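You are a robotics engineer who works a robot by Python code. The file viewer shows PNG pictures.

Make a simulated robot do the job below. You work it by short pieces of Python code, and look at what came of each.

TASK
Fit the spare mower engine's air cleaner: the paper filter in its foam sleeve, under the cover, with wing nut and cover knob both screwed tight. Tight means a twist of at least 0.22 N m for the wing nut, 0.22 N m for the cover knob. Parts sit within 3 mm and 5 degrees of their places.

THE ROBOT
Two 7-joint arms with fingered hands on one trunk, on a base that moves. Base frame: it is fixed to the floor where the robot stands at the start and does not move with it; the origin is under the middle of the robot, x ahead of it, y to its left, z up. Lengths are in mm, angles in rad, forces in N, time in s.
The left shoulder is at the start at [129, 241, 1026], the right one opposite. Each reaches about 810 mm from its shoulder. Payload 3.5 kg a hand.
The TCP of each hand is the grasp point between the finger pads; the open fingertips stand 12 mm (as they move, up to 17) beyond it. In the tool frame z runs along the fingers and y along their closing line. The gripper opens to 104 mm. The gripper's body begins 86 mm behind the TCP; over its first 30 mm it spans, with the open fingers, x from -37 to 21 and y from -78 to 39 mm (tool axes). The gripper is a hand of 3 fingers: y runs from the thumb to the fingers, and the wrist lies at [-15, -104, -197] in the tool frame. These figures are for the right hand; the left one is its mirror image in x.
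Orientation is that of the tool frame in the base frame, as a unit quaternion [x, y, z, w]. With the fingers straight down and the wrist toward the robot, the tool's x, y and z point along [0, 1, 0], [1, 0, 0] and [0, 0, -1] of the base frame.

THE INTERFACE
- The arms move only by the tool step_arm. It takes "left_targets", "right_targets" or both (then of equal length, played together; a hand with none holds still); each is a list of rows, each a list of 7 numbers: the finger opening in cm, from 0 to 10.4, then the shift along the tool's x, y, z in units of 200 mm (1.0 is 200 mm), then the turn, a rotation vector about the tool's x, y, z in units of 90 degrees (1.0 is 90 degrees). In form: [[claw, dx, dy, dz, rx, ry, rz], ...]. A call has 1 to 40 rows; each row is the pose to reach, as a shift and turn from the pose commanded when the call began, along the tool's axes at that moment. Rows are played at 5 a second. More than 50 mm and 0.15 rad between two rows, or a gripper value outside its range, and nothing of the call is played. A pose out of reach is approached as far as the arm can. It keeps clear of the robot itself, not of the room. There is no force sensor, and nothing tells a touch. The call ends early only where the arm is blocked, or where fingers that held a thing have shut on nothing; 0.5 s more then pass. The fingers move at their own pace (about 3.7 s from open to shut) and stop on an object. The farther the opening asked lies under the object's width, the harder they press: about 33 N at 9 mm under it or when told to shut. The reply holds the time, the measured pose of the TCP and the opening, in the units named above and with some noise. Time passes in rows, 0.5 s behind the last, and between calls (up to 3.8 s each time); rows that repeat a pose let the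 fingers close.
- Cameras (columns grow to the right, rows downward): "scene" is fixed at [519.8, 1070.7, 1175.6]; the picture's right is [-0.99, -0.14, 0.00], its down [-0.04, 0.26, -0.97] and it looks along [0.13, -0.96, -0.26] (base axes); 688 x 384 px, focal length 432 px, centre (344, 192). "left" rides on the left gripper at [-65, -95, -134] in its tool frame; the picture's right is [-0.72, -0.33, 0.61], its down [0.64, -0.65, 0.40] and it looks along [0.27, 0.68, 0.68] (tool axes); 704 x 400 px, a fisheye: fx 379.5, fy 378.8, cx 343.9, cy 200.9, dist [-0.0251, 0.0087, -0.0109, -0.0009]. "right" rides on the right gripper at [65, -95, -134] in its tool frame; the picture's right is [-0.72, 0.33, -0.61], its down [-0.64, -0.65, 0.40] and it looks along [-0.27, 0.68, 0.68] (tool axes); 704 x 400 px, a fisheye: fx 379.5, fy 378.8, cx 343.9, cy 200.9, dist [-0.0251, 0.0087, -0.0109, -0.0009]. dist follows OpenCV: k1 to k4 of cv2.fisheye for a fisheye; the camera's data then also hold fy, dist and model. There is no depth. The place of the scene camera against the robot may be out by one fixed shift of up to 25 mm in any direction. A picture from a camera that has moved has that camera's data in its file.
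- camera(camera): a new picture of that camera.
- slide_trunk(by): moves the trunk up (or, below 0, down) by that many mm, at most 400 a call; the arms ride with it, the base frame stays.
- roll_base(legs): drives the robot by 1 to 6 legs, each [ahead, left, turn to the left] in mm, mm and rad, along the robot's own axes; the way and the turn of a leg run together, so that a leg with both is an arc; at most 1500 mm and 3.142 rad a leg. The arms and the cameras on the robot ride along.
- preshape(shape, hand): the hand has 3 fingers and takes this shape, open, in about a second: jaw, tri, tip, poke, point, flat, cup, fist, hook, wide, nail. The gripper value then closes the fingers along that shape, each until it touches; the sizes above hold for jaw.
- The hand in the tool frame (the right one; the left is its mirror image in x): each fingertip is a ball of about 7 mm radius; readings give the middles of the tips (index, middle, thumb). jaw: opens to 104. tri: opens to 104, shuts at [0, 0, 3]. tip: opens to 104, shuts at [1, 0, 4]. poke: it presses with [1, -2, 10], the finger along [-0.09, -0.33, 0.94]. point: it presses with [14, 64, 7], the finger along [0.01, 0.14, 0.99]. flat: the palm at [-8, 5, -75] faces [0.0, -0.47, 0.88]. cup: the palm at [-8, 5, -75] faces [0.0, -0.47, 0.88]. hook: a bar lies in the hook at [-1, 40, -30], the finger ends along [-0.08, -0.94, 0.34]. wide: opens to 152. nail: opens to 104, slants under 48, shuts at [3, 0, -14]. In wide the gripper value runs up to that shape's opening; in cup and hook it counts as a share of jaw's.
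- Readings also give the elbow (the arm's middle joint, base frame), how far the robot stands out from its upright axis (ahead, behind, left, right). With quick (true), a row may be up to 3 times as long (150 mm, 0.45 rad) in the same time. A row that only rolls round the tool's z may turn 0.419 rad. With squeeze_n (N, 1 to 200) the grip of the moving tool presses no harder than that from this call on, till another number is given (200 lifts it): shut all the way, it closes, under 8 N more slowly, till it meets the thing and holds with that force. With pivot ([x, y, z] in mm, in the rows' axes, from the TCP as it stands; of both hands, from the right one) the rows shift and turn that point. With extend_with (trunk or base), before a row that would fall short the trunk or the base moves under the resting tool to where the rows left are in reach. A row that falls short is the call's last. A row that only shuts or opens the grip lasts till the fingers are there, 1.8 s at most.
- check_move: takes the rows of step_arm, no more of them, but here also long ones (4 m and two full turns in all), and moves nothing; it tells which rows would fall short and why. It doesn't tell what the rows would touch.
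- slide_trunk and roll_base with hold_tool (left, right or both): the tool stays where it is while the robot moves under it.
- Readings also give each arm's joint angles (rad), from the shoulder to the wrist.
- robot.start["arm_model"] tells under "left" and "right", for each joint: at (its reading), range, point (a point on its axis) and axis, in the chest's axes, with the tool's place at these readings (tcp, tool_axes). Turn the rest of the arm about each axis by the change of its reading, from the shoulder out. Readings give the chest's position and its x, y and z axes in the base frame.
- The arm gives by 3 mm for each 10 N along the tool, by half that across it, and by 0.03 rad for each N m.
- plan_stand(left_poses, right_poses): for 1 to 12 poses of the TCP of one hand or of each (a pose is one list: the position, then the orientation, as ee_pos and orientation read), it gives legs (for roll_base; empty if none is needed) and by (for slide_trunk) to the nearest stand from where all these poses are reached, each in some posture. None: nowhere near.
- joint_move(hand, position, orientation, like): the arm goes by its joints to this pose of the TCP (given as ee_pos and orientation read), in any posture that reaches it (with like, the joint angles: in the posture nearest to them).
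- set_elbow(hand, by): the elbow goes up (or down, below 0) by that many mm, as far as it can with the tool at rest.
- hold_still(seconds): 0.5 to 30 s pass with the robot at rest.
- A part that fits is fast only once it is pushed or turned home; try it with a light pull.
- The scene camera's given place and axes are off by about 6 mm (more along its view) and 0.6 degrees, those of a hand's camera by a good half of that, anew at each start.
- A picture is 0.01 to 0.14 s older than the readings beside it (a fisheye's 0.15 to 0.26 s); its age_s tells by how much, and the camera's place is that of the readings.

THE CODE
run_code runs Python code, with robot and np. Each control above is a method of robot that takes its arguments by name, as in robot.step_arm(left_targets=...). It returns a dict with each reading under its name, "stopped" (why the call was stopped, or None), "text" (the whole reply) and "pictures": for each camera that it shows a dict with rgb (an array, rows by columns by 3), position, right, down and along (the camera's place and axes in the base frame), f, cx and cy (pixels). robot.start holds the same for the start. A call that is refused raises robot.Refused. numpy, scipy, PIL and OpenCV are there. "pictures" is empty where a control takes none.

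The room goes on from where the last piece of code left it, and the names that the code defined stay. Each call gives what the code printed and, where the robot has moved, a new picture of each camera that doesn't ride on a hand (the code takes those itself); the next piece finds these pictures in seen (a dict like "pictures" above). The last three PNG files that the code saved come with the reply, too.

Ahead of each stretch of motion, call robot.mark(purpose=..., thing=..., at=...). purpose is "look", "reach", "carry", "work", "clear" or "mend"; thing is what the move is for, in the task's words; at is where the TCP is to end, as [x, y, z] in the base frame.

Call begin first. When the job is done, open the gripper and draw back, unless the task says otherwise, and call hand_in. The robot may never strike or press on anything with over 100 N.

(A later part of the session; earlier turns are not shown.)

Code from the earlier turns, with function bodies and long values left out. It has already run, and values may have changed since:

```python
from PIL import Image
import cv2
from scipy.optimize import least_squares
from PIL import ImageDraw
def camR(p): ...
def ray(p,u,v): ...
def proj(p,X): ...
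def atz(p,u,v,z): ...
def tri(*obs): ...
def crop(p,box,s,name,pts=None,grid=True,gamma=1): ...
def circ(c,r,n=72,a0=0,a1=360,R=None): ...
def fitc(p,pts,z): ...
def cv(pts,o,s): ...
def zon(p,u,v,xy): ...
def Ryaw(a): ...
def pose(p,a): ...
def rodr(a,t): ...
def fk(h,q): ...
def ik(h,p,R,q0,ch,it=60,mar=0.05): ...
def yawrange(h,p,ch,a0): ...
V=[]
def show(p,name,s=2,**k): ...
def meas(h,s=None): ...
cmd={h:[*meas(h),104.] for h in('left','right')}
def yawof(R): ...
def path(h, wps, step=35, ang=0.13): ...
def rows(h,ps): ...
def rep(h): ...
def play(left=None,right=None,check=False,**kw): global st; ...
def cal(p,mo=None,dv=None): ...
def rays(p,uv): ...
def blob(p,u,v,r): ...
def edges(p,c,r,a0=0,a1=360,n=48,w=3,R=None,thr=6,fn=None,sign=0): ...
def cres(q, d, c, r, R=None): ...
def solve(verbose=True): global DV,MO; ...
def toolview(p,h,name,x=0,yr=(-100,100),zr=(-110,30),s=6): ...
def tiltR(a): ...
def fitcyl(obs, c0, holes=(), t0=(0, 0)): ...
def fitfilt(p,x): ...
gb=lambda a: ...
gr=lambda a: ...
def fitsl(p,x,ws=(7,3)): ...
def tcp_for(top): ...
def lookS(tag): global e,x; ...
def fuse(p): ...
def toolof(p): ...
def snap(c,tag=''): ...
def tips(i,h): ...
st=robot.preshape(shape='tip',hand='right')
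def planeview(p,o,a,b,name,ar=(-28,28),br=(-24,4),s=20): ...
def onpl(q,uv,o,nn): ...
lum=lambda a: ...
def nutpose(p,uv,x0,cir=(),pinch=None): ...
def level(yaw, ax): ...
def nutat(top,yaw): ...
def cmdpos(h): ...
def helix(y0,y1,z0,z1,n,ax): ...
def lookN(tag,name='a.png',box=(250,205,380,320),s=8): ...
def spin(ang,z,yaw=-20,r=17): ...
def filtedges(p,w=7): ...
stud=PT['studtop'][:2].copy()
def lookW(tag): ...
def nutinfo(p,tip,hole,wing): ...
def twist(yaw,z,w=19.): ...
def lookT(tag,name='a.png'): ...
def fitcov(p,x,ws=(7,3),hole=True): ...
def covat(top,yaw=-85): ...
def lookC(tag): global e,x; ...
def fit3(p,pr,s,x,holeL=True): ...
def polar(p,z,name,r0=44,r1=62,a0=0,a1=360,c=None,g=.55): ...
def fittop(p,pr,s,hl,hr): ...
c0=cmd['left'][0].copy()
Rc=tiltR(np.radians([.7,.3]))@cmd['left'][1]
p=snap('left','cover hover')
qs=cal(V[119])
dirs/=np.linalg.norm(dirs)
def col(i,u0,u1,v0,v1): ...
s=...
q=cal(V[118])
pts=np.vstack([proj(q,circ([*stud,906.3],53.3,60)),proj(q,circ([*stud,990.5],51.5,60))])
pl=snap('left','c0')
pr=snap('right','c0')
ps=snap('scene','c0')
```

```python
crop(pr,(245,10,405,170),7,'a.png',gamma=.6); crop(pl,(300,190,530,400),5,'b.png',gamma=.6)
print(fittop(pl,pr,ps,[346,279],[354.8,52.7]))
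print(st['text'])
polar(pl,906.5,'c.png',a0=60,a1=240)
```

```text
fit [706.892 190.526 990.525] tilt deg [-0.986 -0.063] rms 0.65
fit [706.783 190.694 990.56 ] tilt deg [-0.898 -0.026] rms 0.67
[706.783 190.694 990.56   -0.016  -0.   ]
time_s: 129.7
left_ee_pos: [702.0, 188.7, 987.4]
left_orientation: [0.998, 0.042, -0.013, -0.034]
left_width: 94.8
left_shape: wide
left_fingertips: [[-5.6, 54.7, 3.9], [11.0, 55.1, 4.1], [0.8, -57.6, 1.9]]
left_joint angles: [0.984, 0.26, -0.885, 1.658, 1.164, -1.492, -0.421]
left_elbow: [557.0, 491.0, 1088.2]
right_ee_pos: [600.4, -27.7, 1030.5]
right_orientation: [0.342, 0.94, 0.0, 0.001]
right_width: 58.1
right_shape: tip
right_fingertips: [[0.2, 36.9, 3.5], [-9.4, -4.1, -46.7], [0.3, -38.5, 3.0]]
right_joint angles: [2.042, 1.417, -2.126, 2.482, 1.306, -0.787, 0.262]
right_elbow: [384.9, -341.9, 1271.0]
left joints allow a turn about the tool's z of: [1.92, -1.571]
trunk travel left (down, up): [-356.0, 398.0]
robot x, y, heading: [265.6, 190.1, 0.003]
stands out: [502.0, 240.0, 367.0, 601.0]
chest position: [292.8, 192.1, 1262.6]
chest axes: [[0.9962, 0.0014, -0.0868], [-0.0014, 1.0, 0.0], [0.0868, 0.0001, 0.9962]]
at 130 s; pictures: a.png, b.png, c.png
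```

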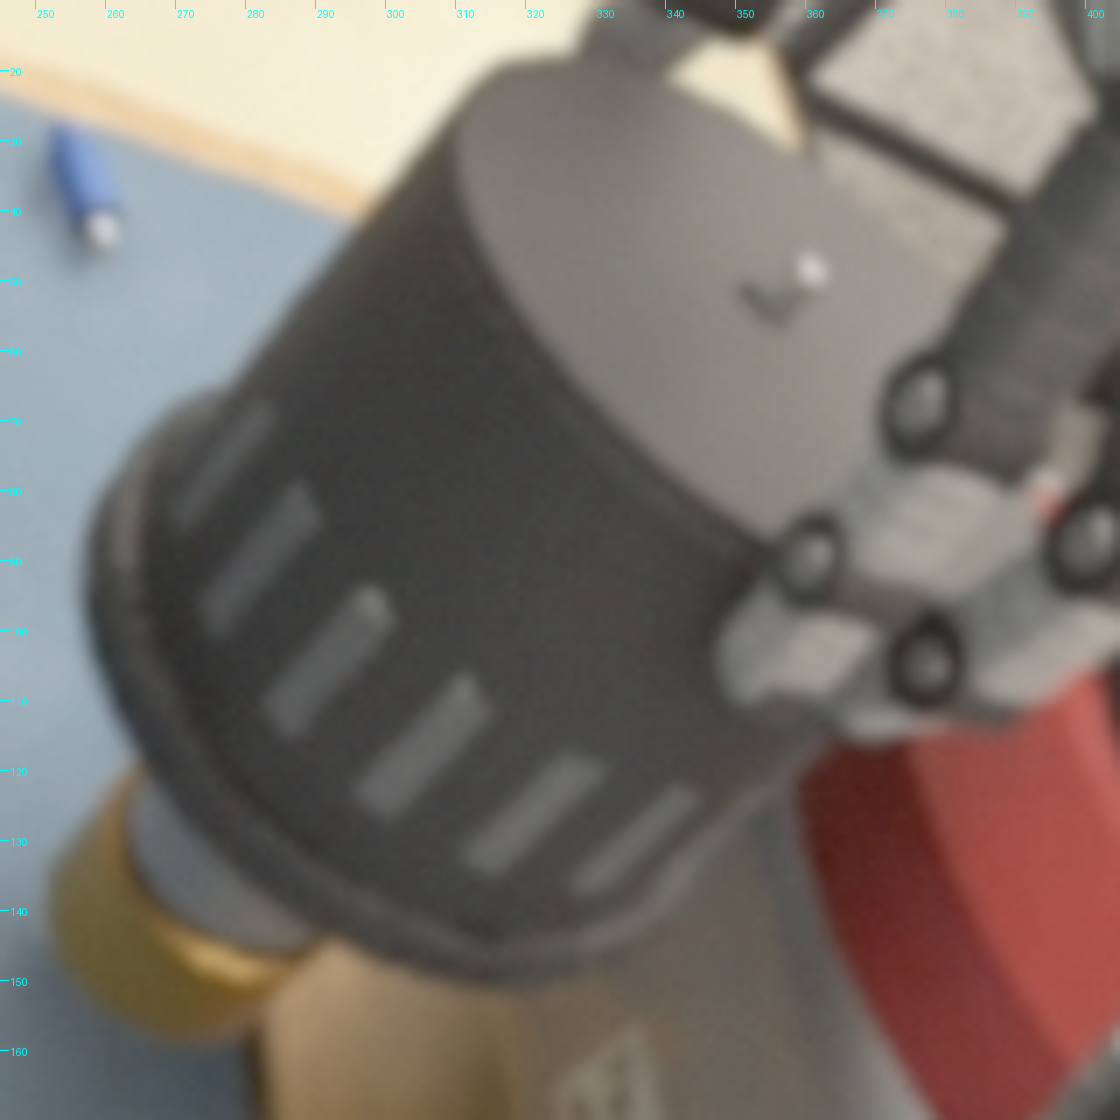

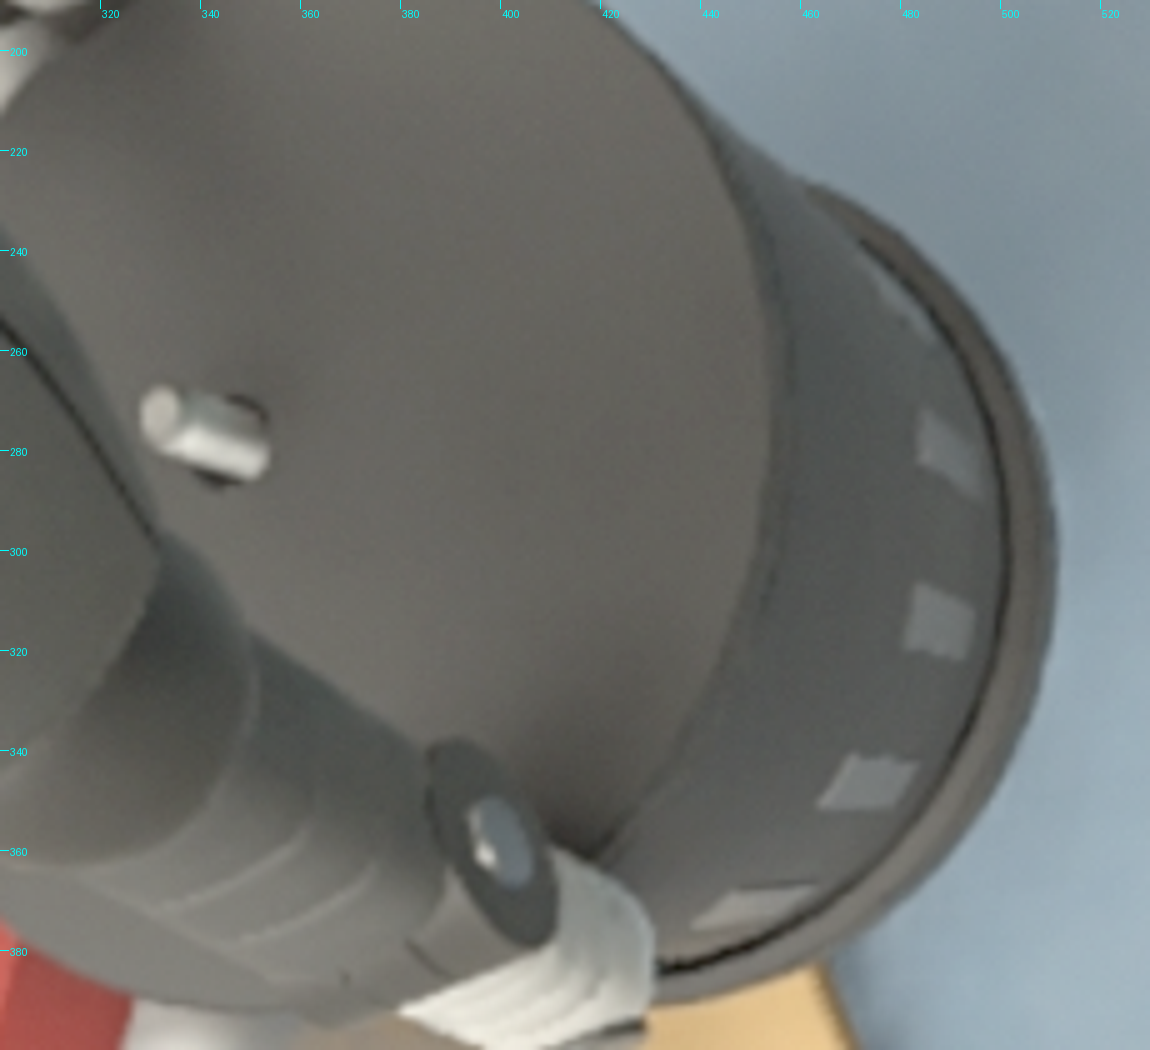

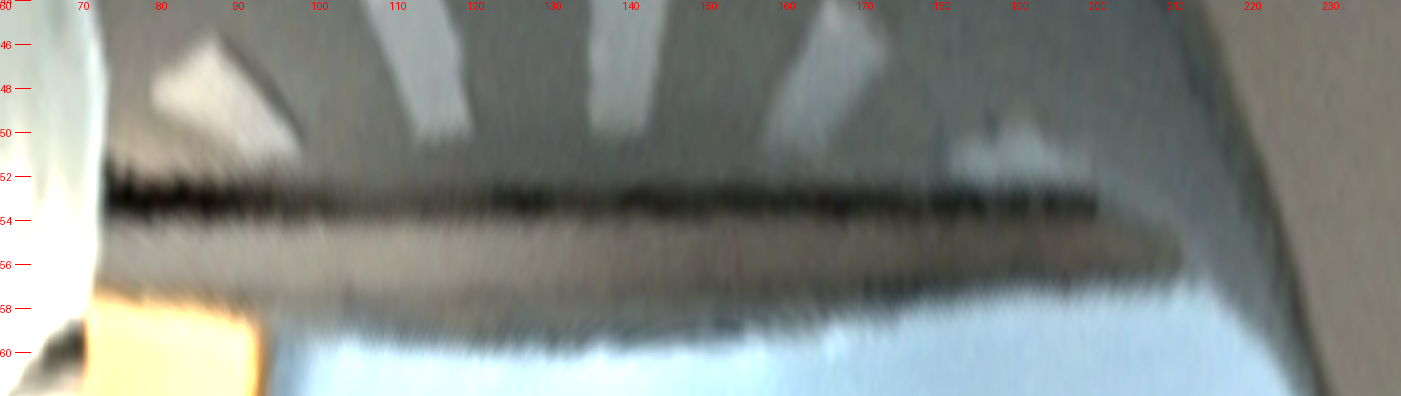

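```python
prs=[robot.camera(camera='right')['pictures']['right']['rgb'].astype(float) for _ in range(8)]
pa=dict(pr);pa['rgb']=np.mean(prs,0).round().astype('u1')
polar(pa,906.5,'c.png',a0=140,a1=320)
crop(pa,(245,50,375,165),9,'a.png',gamma=.55)
print(cal(pr)['position'],cal(pl)['position'])
```

```text
[ 485.368  -58.324 1163.299] [ 635.55   268.689 1130.058]
at 130 s; pictures: c.png, a.png
```

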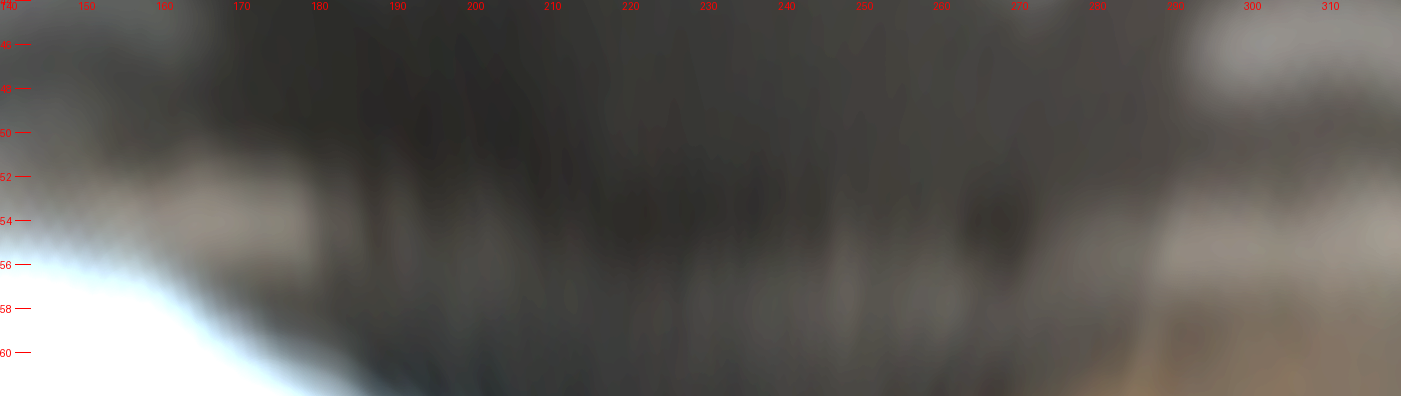

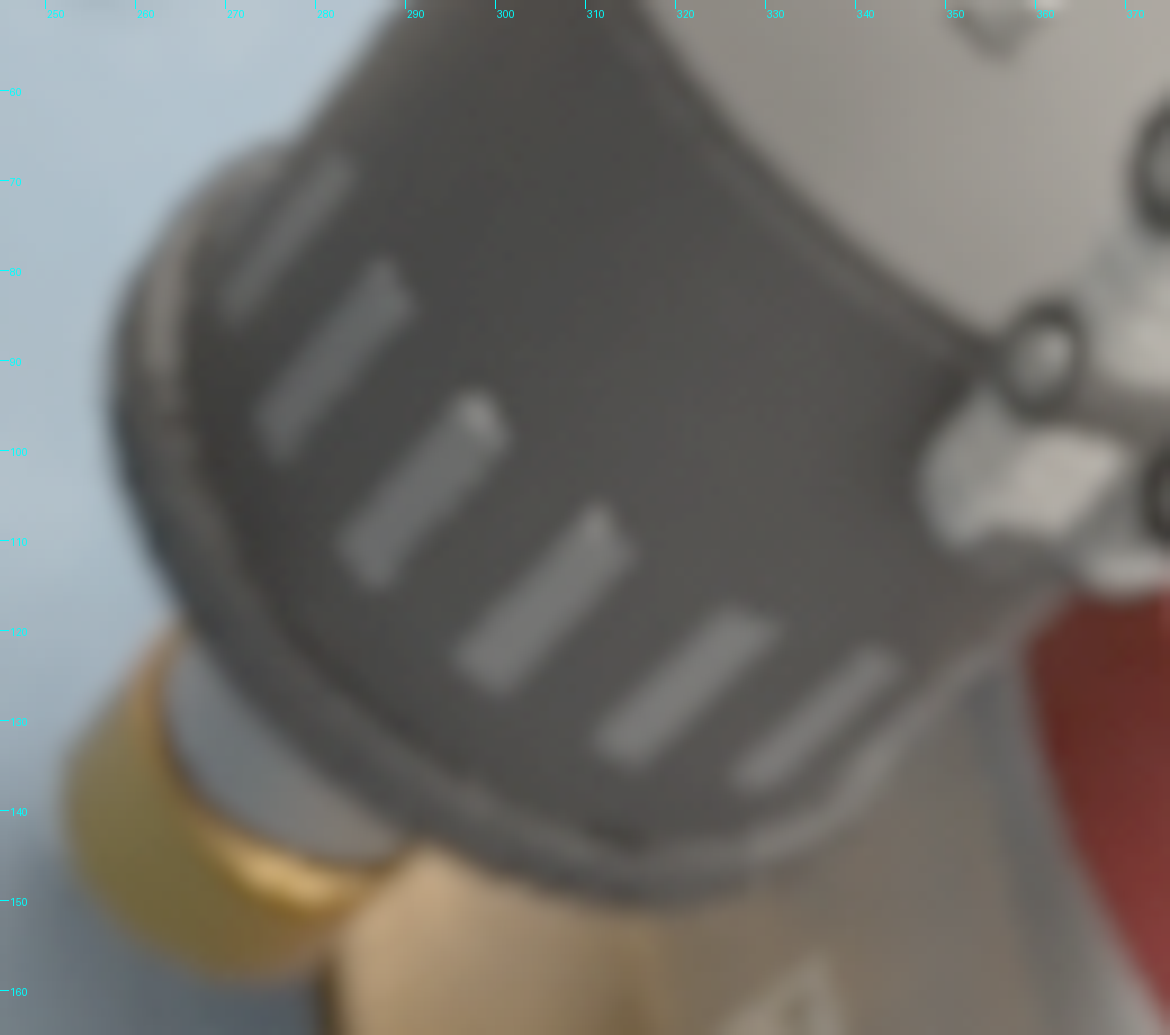

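```python
for i in range(95,123): print(i,V[i]['cam'],V[i].get('tag'),V[i]['st']['left_ee_pos'],V[i]['st']['right_ee_pos'])
def unwrap(p,c,r,a0,a1,z0,z1,s=8,W=600):
    q=cal(p);zz,aa=np.mgrid[z1:z0:-1/s,a0:a1:(a1-a0)/W]
    uv=proj(q,np.c_[c[0]+(r*np.cos(np.radians(aa))).ravel(),c[1]+(r*np.sin(np.radians(aa))).ravel(),zz.ravel()])
    im=cv2.remap(p['rgb'],(uv[:,0]-.5).reshape(zz.shape).astype('f4'),(uv[:,1]-.5).reshape(zz.shape).astype('f4'),cv2.INTER_CUBIC)
    im=Image.fromarray(np.clip(im*2.5,0,255).astype('u1'));d=ImageDraw.Draw(im)
    for a in range(a0,a1,20): d.text(((a-a0)*W/(a1-a0),0),str(a),fill='red')
    for z in range(int(z0),int(z1),5): d.text((0,(z1-z)*s-5),str(z),fill='red');d.line([25,(z1-z)*s,40,(z1-z)*s],fill='red')
    return im
def hcat(ims,name):
    o=Image.new('RGB',(sum(i.width for i in ims),max(i.height for i in ims)));x=0
    for i in ims:o.paste(i,(x,0));x+=i.width
    o.save(name)
hcat([unwrap(pa,stud,52.1,150,310,885,1005,W=500),unwrap(pl,stud,52.1,60,200,885,1005,W=440),unwrap(ps,stud,52.1,20,180,885,1005,W=500)],'a.png')
```

```text
95 left over cover [857.1, 438.3, 939.5] [599.9, -26.8, 1030.8]
96 left at cover [852.2, 434.0, 881.3] [601.1, -27.8, 1030.8]
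97 scene  [852.2, 434.0, 881.3] [601.1, -27.8, 1030.8]
98 left grip cover [852.9, 434.9, 879.7] [600.8, -27.7, 1030.9]
99 scene  [852.9, 434.9, 879.7] [600.8, -27.7, 1030.9]
100 left lift cover [852.3, 435.6, 900.8] [601.1, -27.7, 1030.8]
101 scene  [852.3, 435.6, 900.8] [601.1, -27.7, 1030.8]
102 left cover over [704.7, 187.2, 1041.7] [601.0, -27.7, 1030.8]
103 right cover over [704.7, 187.2, 1041.7] [601.0, -27.7, 1030.8]
104 scene  [704.7, 187.2, 1041.7] [601.0, -27.7, 1030.8]
105 left cover on sleeve [705.3, 188.8, 1025.0] [601.0, -27.7, 1030.8]
106 right cover on sleeve [705.3, 188.8, 1025.0] [601.0, -27.7, 1030.8]
107 scene  [705.3, 188.8, 1025.0] [601.0, -27.7, 1030.8]
108 left cover thru [703.1, 189.1, 992.1] [601.0, -27.7, 1030.8]
109 right  [703.1, 189.1, 992.1] [601.0, -27.7, 1030.8]
110 scene  [703.1, 189.1, 992.1] [601.0, -27.7, 1030.8]
111 left cover home [702.6, 187.2, 986.0] [600.0, -27.2, 1030.5]
112 right  [702.6, 187.2, 986.0] [600.0, -27.2, 1030.5]
113 scene  [702.6, 187.2, 986.0] [600.0, -27.2, 1030.5]
114 left cover home2 [700.6, 188.5, 985.2] [600.5, -26.9, 1032.1]
115 right  [700.6, 188.5, 985.2] [600.5, -26.9, 1032.1]
116 scene  [700.6, 188.5, 985.2] [600.5, -26.9, 1032.1]
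117 left cover hover [702.0, 188.7, 987.4] [600.4, -27.7, 1030.5]
118 right  [702.0, 188.7, 987.4] [600.4, -27.7, 1030.5]
119 scene  [702.0, 188.7, 987.4] [600.4, -27.7, 1030.5]
120 left c0 [702.0, 188.7, 987.4] [600.4, -27.7, 1030.5]
121 right c0 [702.0, 188.7, 987.4] [600.4, -27.7, 1030.5]
122 scene c0 [702.0, 188.7, 987.4] [600.4, -27.7, 1030.5]
at 130 s; pictures: a.png
```

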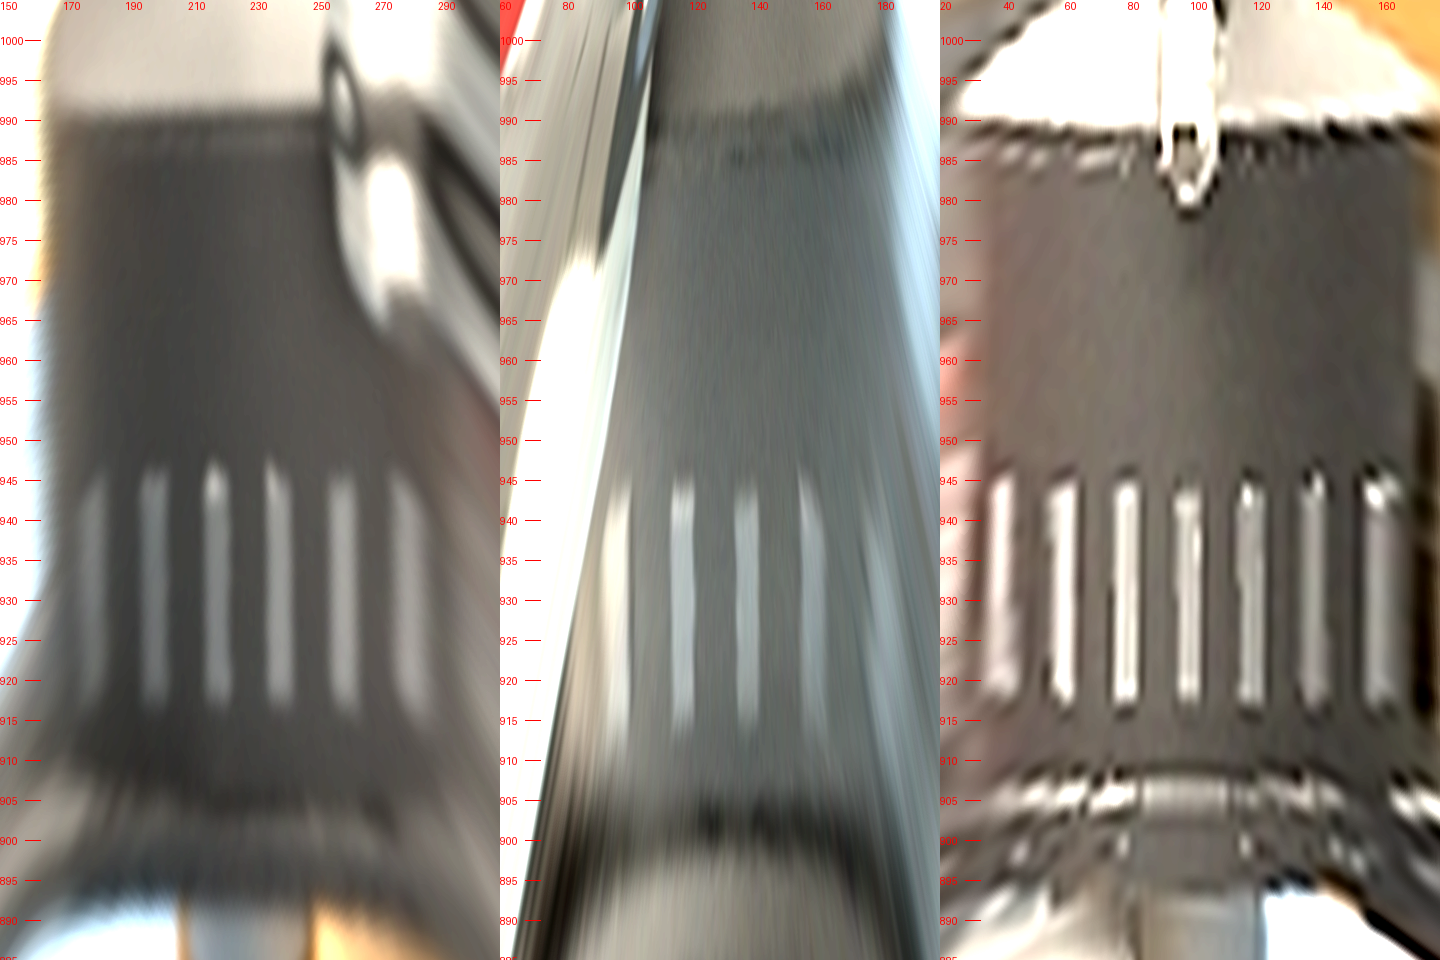

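```python
hcat([unwrap(V[106],stud,52.1,150,310,885,1035,s=7,W=360),unwrap(V[109],stud,52.1,150,310,885,1035,s=7,W=360),unwrap(pa,stud,52.1,150,310,885,1035,s=7,W=360)],'a.png')
hcat([unwrap(V[107],stud,52.1,20,180,885,1035,s=7,W=360),unwrap(V[110],stud,52.1,20,180,885,1035,s=7,W=360),unwrap(ps,stud,52.1,20,180,885,1035,s=7,W=360)],'b.png')
```

```text
at 130 s; pictures: a.png, b.png
```

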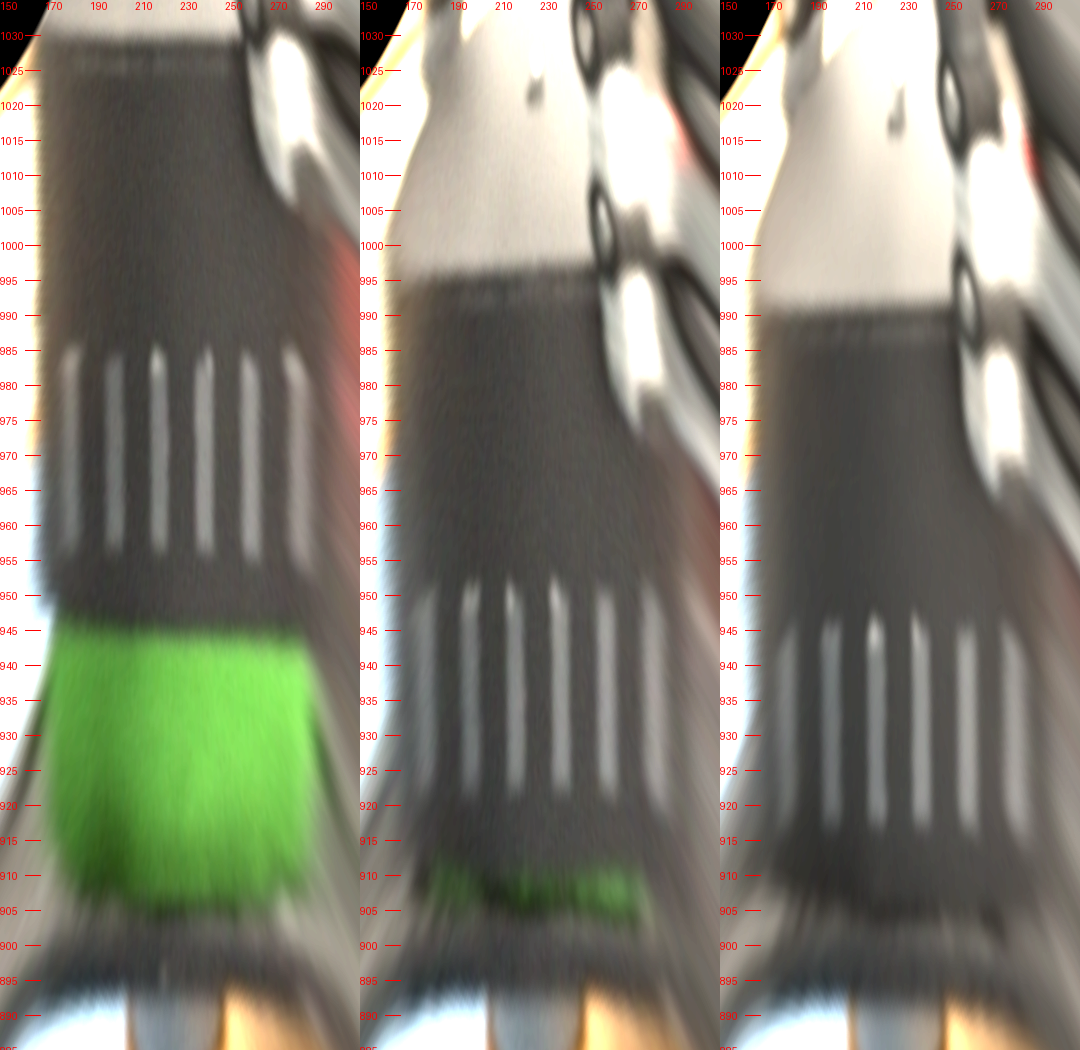

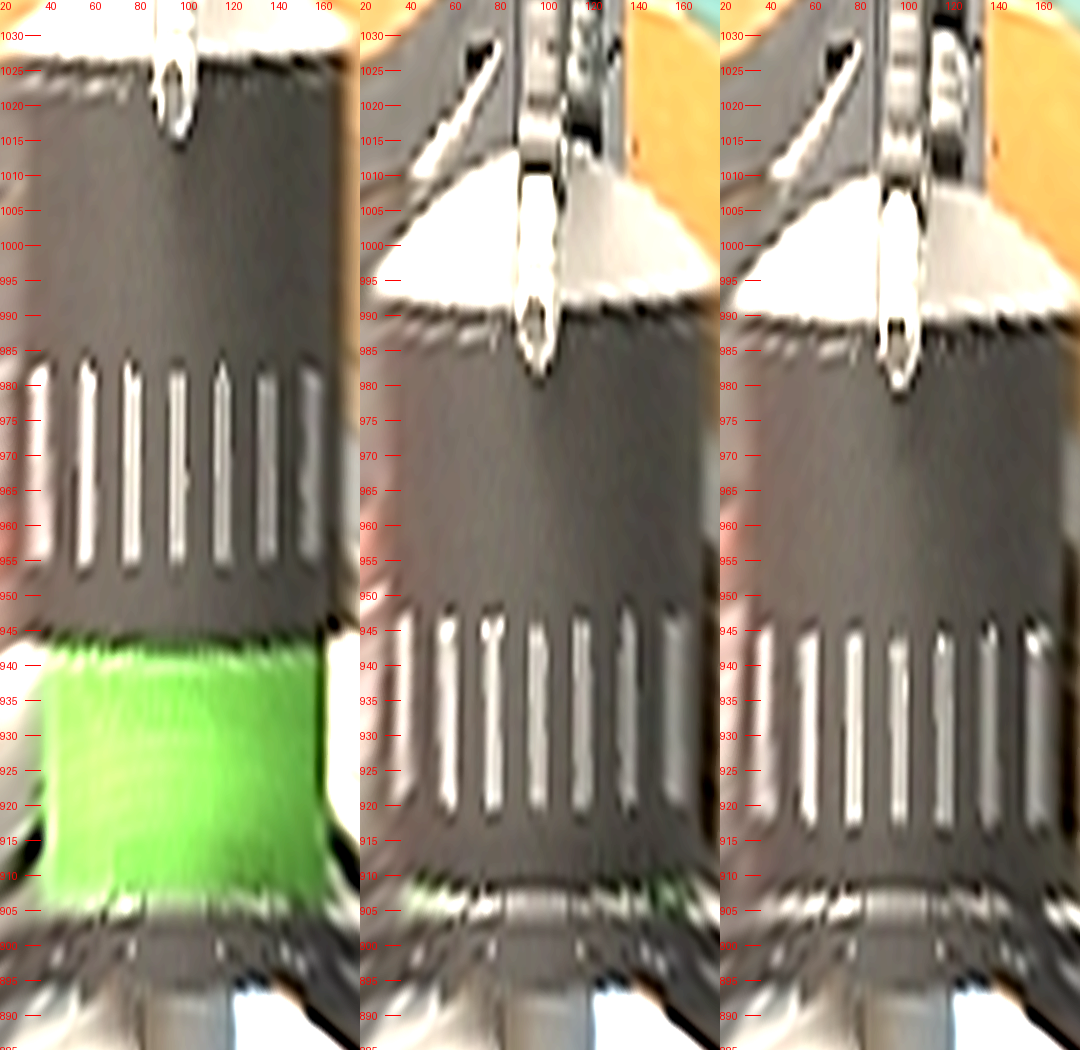

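```python
for i in range(0,95): print(i,V[i]['cam'],V[i].get('tag'),end=' | ')
```

```text
0 scene start | 1 left start | 2 right start | 3 left stand | 4 right stand | 5 right over filter | 6 left stand2 | 7 scene  | 8 right filter gripped | 9 scene  | 10 left after miss | 11 right over filter2 | 12 scene  | 13 right grip filter2 | 14 scene  | 15 right lift filter | 16 scene  | 17 right filter over stud | 18 scene  | 19 right filter near tip | 20 scene  | 21 right stud through | 22 scene  | 23 right filter seated | 24 scene  | 25 right filter pressed | 26 right wait over nut | 27 scene wide | 28 left over sleeve | 29 scene  | 30 left grip sleeve | 31 scene  | 32 left grip sleeve | 33 left lift sleeve | 34 left sleeve over filter | 35 right sleeve over filter | 36 scene  | 37 left sleeve start | 38 scene  | 39 left sleeve down | 40 scene  | 41 left sleeve home | 42 scene  | 43 right sleeve home | 44 left wait over cover | 45 right over nut | 46 scene  | 47 right at nut | 48 right grip nut | 49 right lift nut | 50 right tip open | 51 right at wing | 52 right pinch wing | 53 right lift wing | 54 scene  | 55 right nut over stud | 56 scene  | 57 right nut centred | 58 right nut on tip | 59 scene  | 60 right nut down | 61 scene  | 62 right nut on thread | 63 scene  | 64 right nut turn1 | 65 scene  | 66 right nut turn2 | 67 scene  | 68 right spin start | 69 scene  | 70 right spin1 | 71 scene  | 72 right spin2 | 73 scene  | 74 right spin3 | 75 scene  | 76 right spin4 | 77 scene  | 78 right spin4 | 79 scene  | 80 right over seated nut | 81 scene  | 82 right twist0 | 83 right twist1 | 84 scene  | 85 right twist2 | 86 scene  | 87 right twist3 | 88 scene  | 89 right twist4 | 90 scene  | 91 right twist5 | 92 scene  | 93 right park | 94 scene  |
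at 130 s; pictures: none, as the robot has not moved
```

```python
ims=[]
for i in (3,4,6,10,5,11):
    u,v=proj(cal(V[i]),np.array([[*stud,905]]))[0];print(i,u,v)
    if 0<u<704 and 0<v<400:
        crop(V[i],(int(u-70),int(v-70),int(u+70),int(v+70)),5,'t.png',gamma=.55);ims.append(Image.open('t.png').copy())
hcat(ims[:2],'a.png')
if len(ims)>2:hcat(ims[2:4],'b.png')
crop(V[0],(280,180,345,220),16,'c.png',gamma=.6)
```

```text
3 693.0484421726176 34.27682958448469
4 135.78146217517778 362.90533287661026
6 693.0136760247248 33.89383226499737
10 692.9858667944885 33.92475323424881
5 447.01989223751605 487.6169641138574
11 475.81924812034043 405.8136529257323
at 130 s; pictures: a.png, b.png, c.png
```

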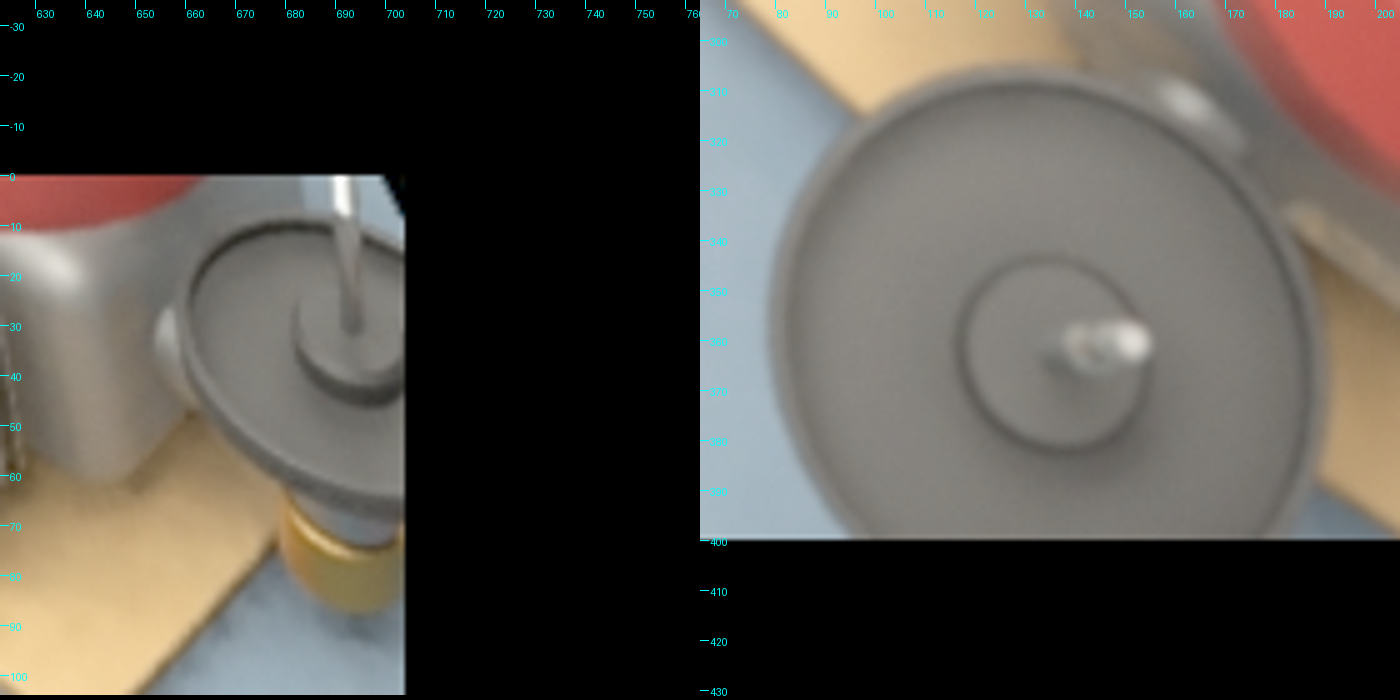

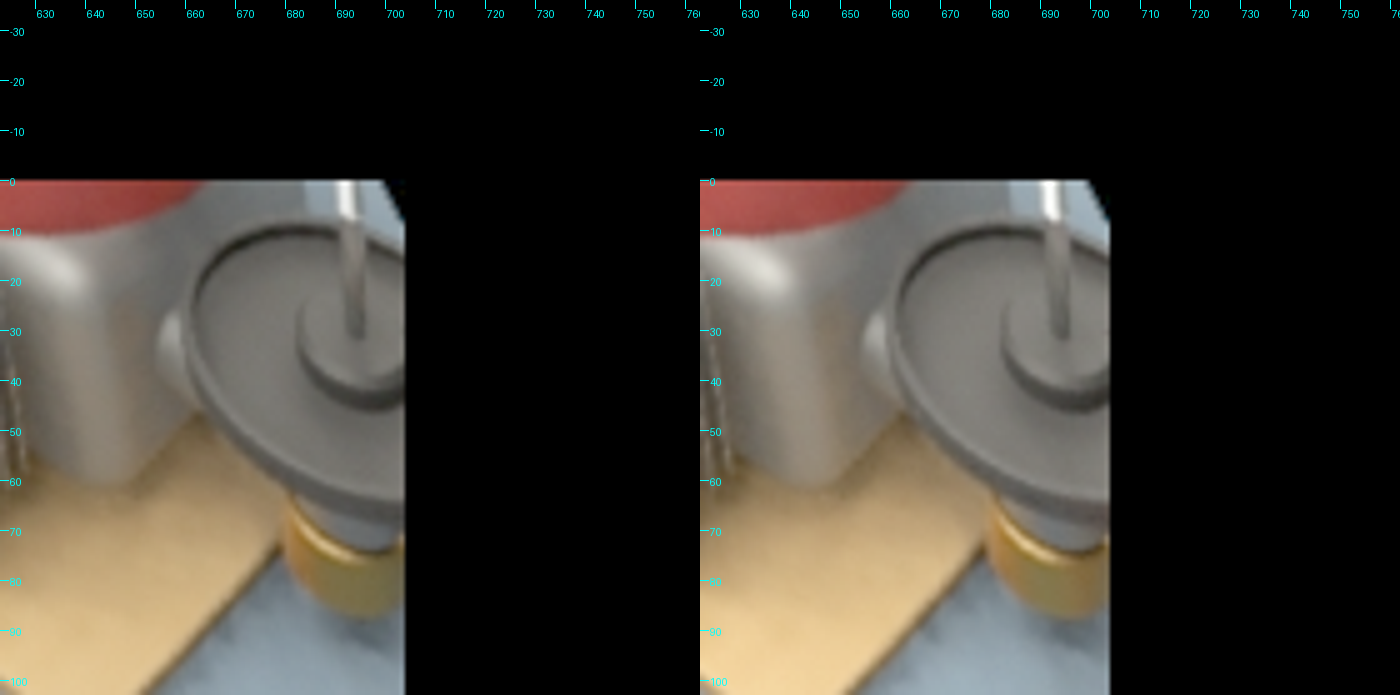

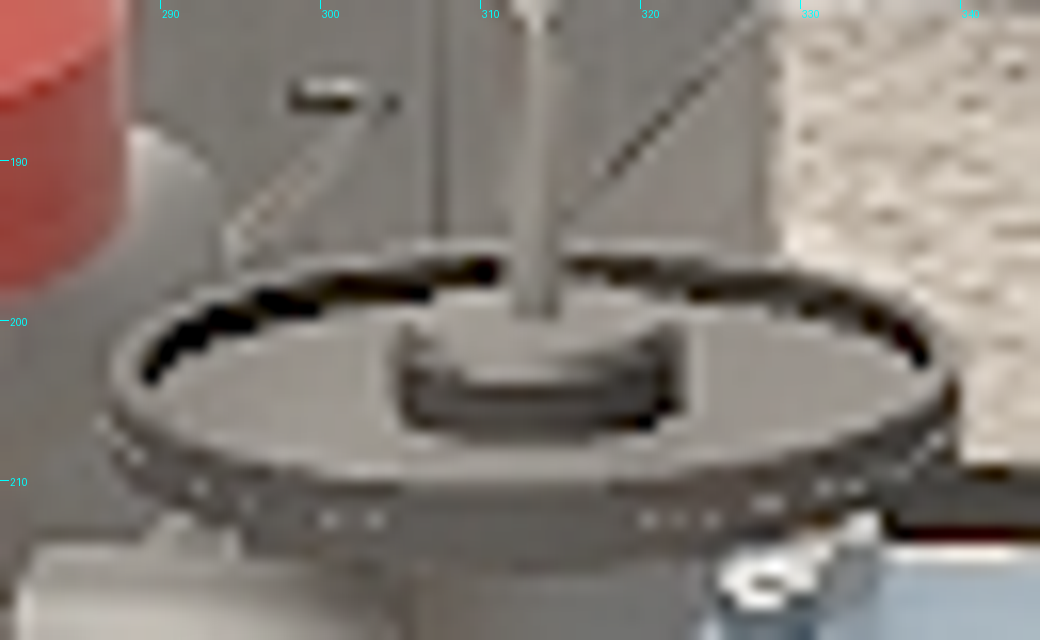

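```python
robot.mark(purpose='clear',thing='cover',at=[700,195,1030])
p0=cmd['left'][0]
ps_=path('left',[(None,None,122),(p0+[0,0,8],None,128),([700,195,1030],-85,128,20)])
play(left=ps_)
pl=snap('left','rel'); pr=snap('right','rel'); ps=snap('scene','rel')
show(pl,'a.png')
hcat([unwrap(pr,stud,52.1,150,310,885,1005,W=500),unwrap(pl,stud,52.1,60,200,885,1005,W=440),unwrap(ps,stud,52.1,20,180,885,1005,W=500)],'b.png')
polar(pl,906.5,'c.png',a0=40,a1=240)
```

```text
left t 132.2 pos [ 698.9  194.8 1029. ] yaw -85.3 err [-1.1 -0.2 -1. ] rot err deg [ 0.224  0.124 -0.3  ] w 127.5 stopped None
   tips [[-6.5, 71.0, -4.0], [11.9, 71.3, -3.0], [-0.4, -71.0, -4.5]] q [1.009, 0.297, -0.817, 1.749, 1.223, -1.518, -0.386] elbow [559.4, 500.1, 1098.1] chest [292.7, 191.9, 1262.7]
["left joints allow a turn about the tool's z of: [2.618, -3.142]"]
V 123 left rel
V 124 right rel
V 125 scene rel
at 132 s; pictures: scene, a.png, b.png, c.png
```

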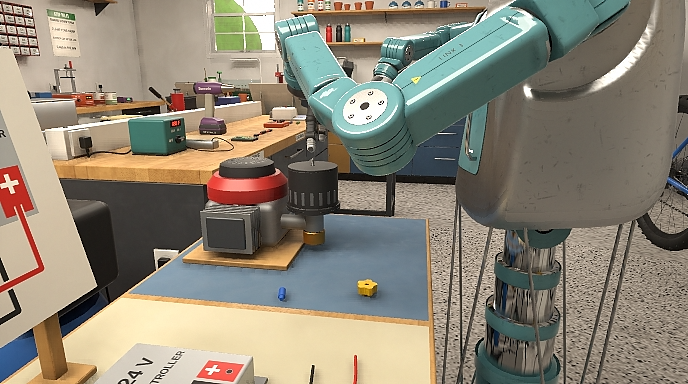

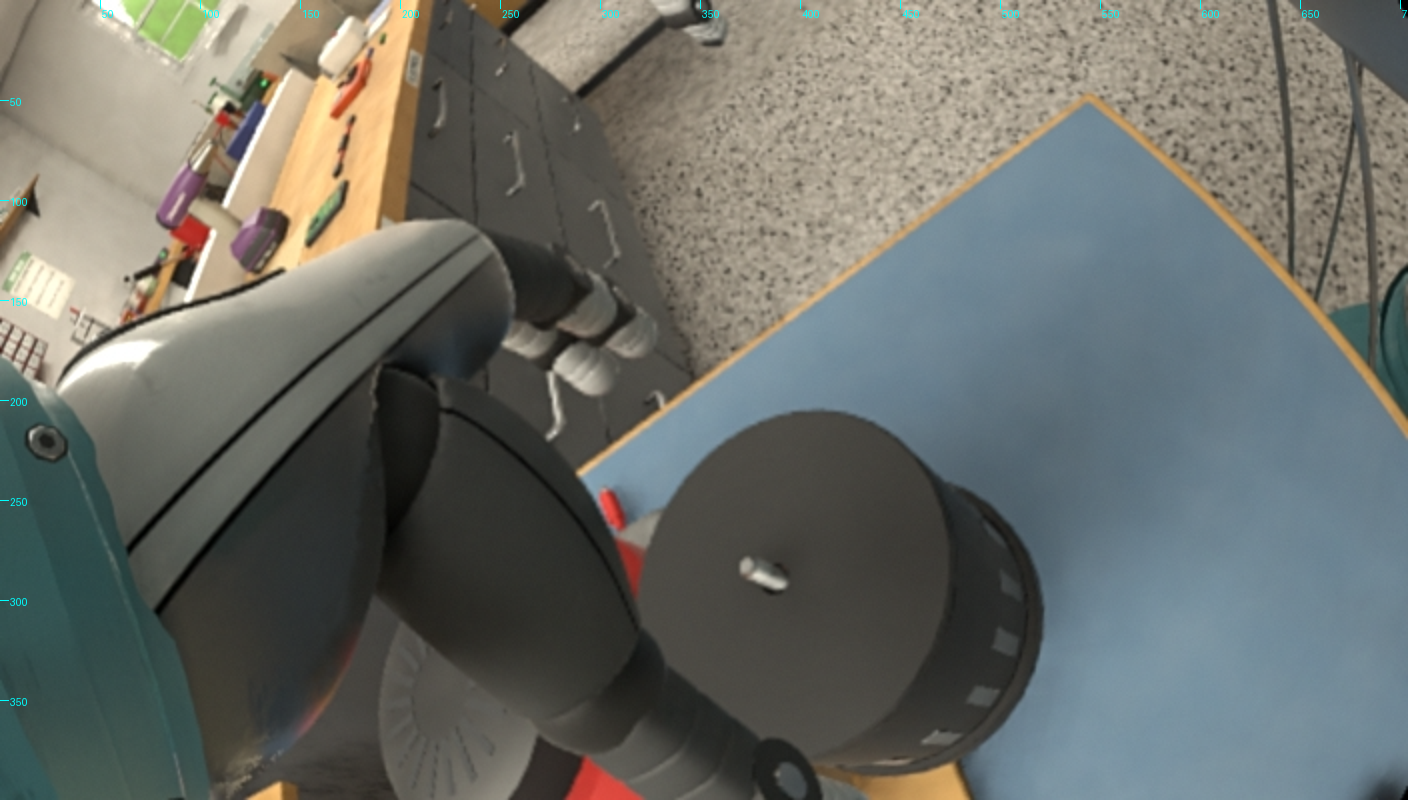

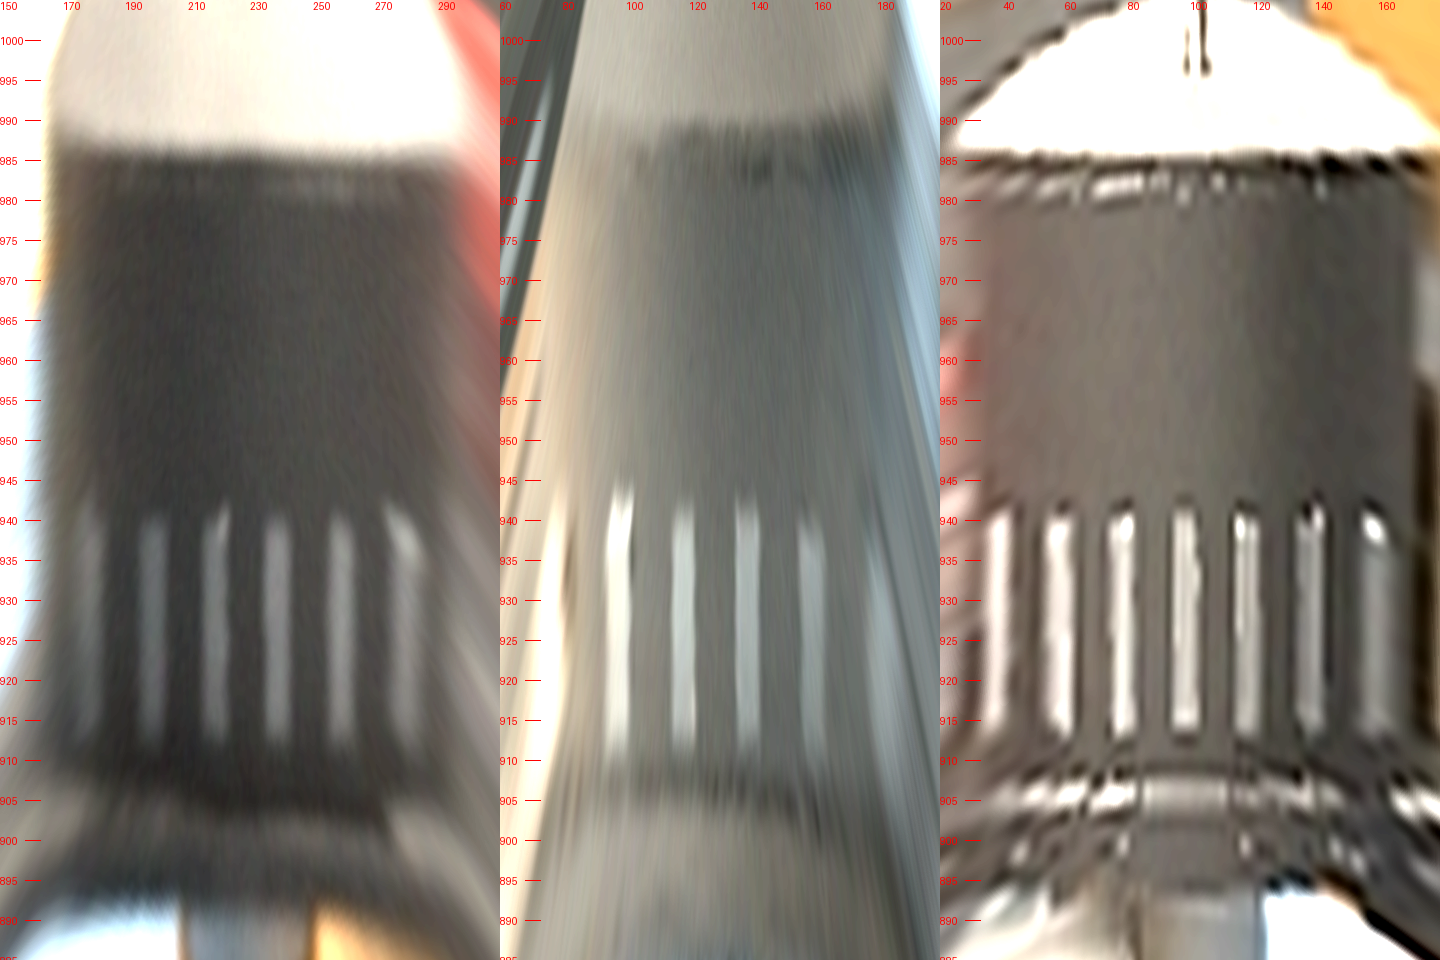

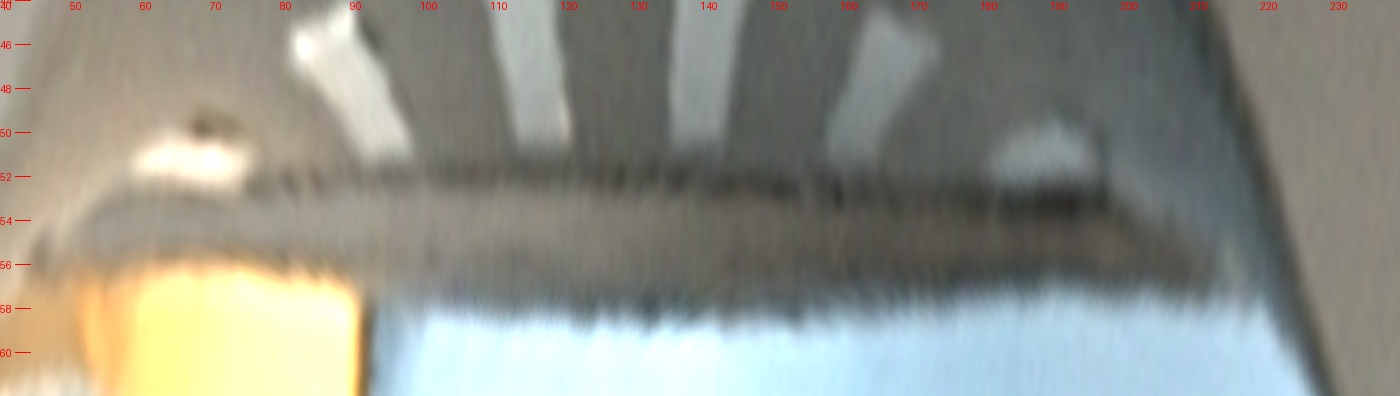

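```python
K=np.array([576.2,380.2,820.])
c=[]
for i,p in enumerate(V):
    q=cal(p);d=K-q['position']
    if d@q['along']<=0: continue
    u,v=proj(q,K[None])[0]
    if 10<u<690 and 10<v<390 and p['cam']!='scene': c.append((i,p['cam'],round(np.linalg.norm(d)),round(u),round(v),round(np.degrees(np.arcsin(-d[2]/np.linalg.norm(d))))))
print(c)
def kc(i,r=30,s=8,X=None,**k):
    u,v=proj(cal(V[i]),(K if X is None else np.array(X))[None])[0];crop(V[i],(int(u-r),int(v-r),int(u+r),int(v+r)),s,'t.png',**k);return Image.open('t.png').copy()
hcat([kc(125,20,15),kc(124,25,12)],'a.png')
```

```text
[(1, 'left', 568, 473, 186, 56), (5, 'right', 337, 322, 214, 46), (8, 'right', 274, 403, 181, 34), (11, 'right', 322, 323, 118, 38), (13, 'right', 306, 346, 97, 33), (15, 'right', 320, 340, 130, 37), (17, 'right', 486, 196, 149, 53), (19, 'right', 432, 214, 105, 47), (21, 'right', 414, 222, 92, 45), (23, 'right', 394, 234, 77, 42), (25, 'right', 393, 234, 76, 42), (26, 'right', 621, 318, 83, 34), (28, 'left', 368, 316, 142, 34), (30, 'left', 348, 281, 115, 28), (32, 'left', 349, 283, 118, 28), (33, 'left', 360, 314, 140, 34), (35, 'right', 621, 319, 82, 34), (43, 'right', 621, 320, 82, 34), (58, 'right', 457, 395, 358, 45), (60, 'right', 455, 387, 272, 41), (62, 'right', 449, 390, 264, 40), (64, 'right', 444, 313, 162, 41), (80, 'right', 435, 245, 129, 46), (82, 'right', 400, 163, 115, 48), (83, 'right', 373, 75, 146, 53), (85, 'right', 357, 30, 188, 56), (93, 'right', 564, 176, 20, 37), (103, 'right', 564, 176, 19, 38), (106, 'right', 564, 176, 19, 38), (109, 'right', 564, 176, 19, 38), (112, 'right', 564, 176, 18, 37), (115, 'right', 565, 176, 19, 38), (118, 'right', 564, 176, 18, 37), (121, 'right', 564, 176, 18, 37), (124, 'right', 564, 176, 18, 37)]
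at 132 s; pictures: t.png, a.png
```

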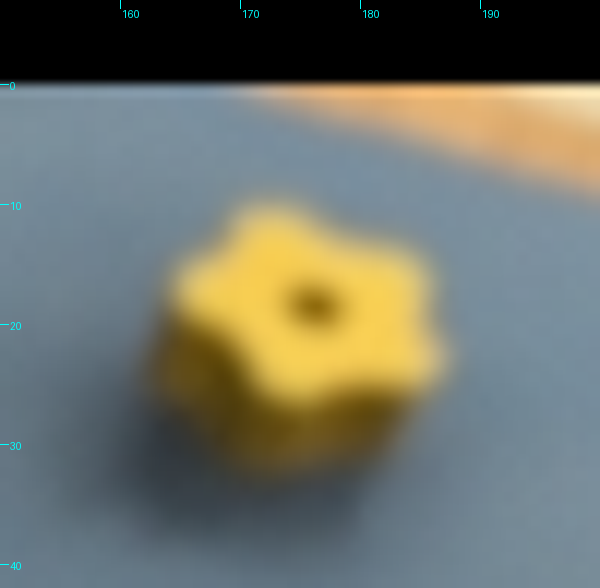

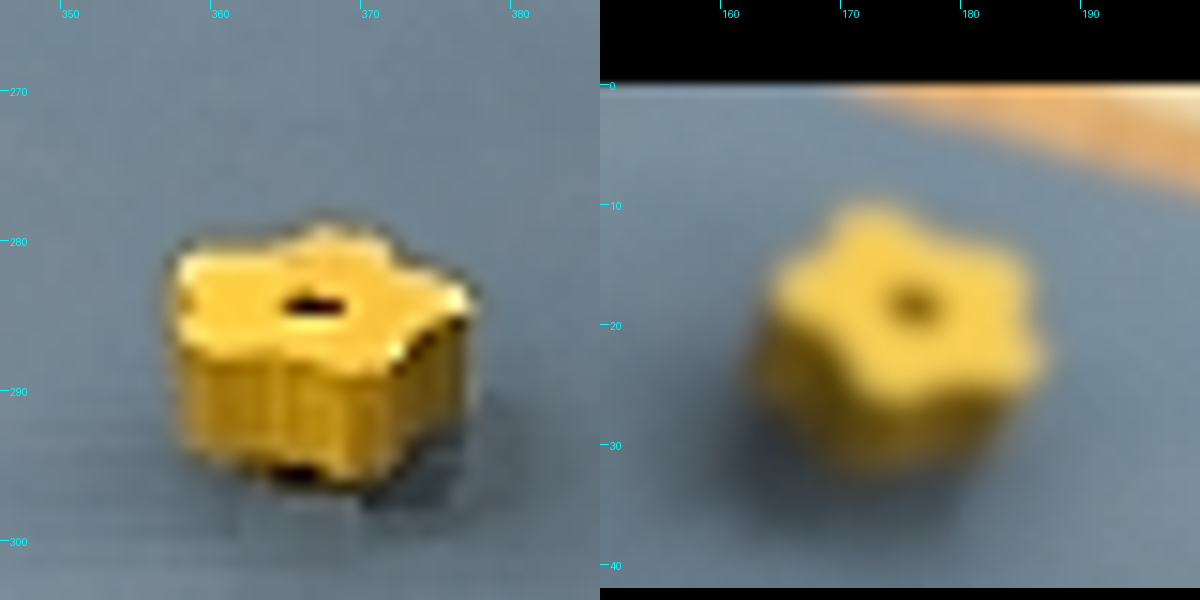

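```python
def ortho(p,c,r=30,s=8,R=np.eye(3),g=1,pts=None):
    q=cal(p);yy,xx=np.mgrid[r:-r:-1/s,-r:r:1/s]
    X=np.array(c)+np.c_[xx.ravel(),yy.ravel(),np.zeros(xx.size)]@R.T
    uv=proj(q,X)
    im=cv2.remap(p['rgb'],(uv[:,0]-.5).reshape(xx.shape).astype('f4'),(uv[:,1]-.5).reshape(xx.shape).astype('f4'),cv2.INTER_CUBIC)
    im=Image.fromarray((255*(im/255.)**g).astype('u1'));d=ImageDraw.Draw(im)
    for k in range(-r//5*5,r,5):
        d.line([(k+r)*s,0,(k+r)*s,6],fill='red');d.text(((k+r)*s,6),str(k),fill='red');d.line([0,(r-k)*s,6,(r-k)*s],fill='red');d.text((8,(r-k)*s-5),str(k),fill='red')
    d.line([r*s-4,r*s,r*s+4,r*s],fill='red');d.line([r*s,r*s-4,r*s,r*s+4],fill='red')
    if pts is not None:
        for x,y in pts: d.ellipse([(x+r)*s-1,(r-y)*s-1,(x+r)*s+1,(r-y)*s+1],fill='magenta')
    return im
hcat([ortho(V[i],K) for i in (5,85,28)],'a.png')
hcat([kc(8,35,7),kc(30,30,8),kc(13,35,7)],'b.png')
```

```text
at 132 s; pictures: a.png, t.png, b.png
```

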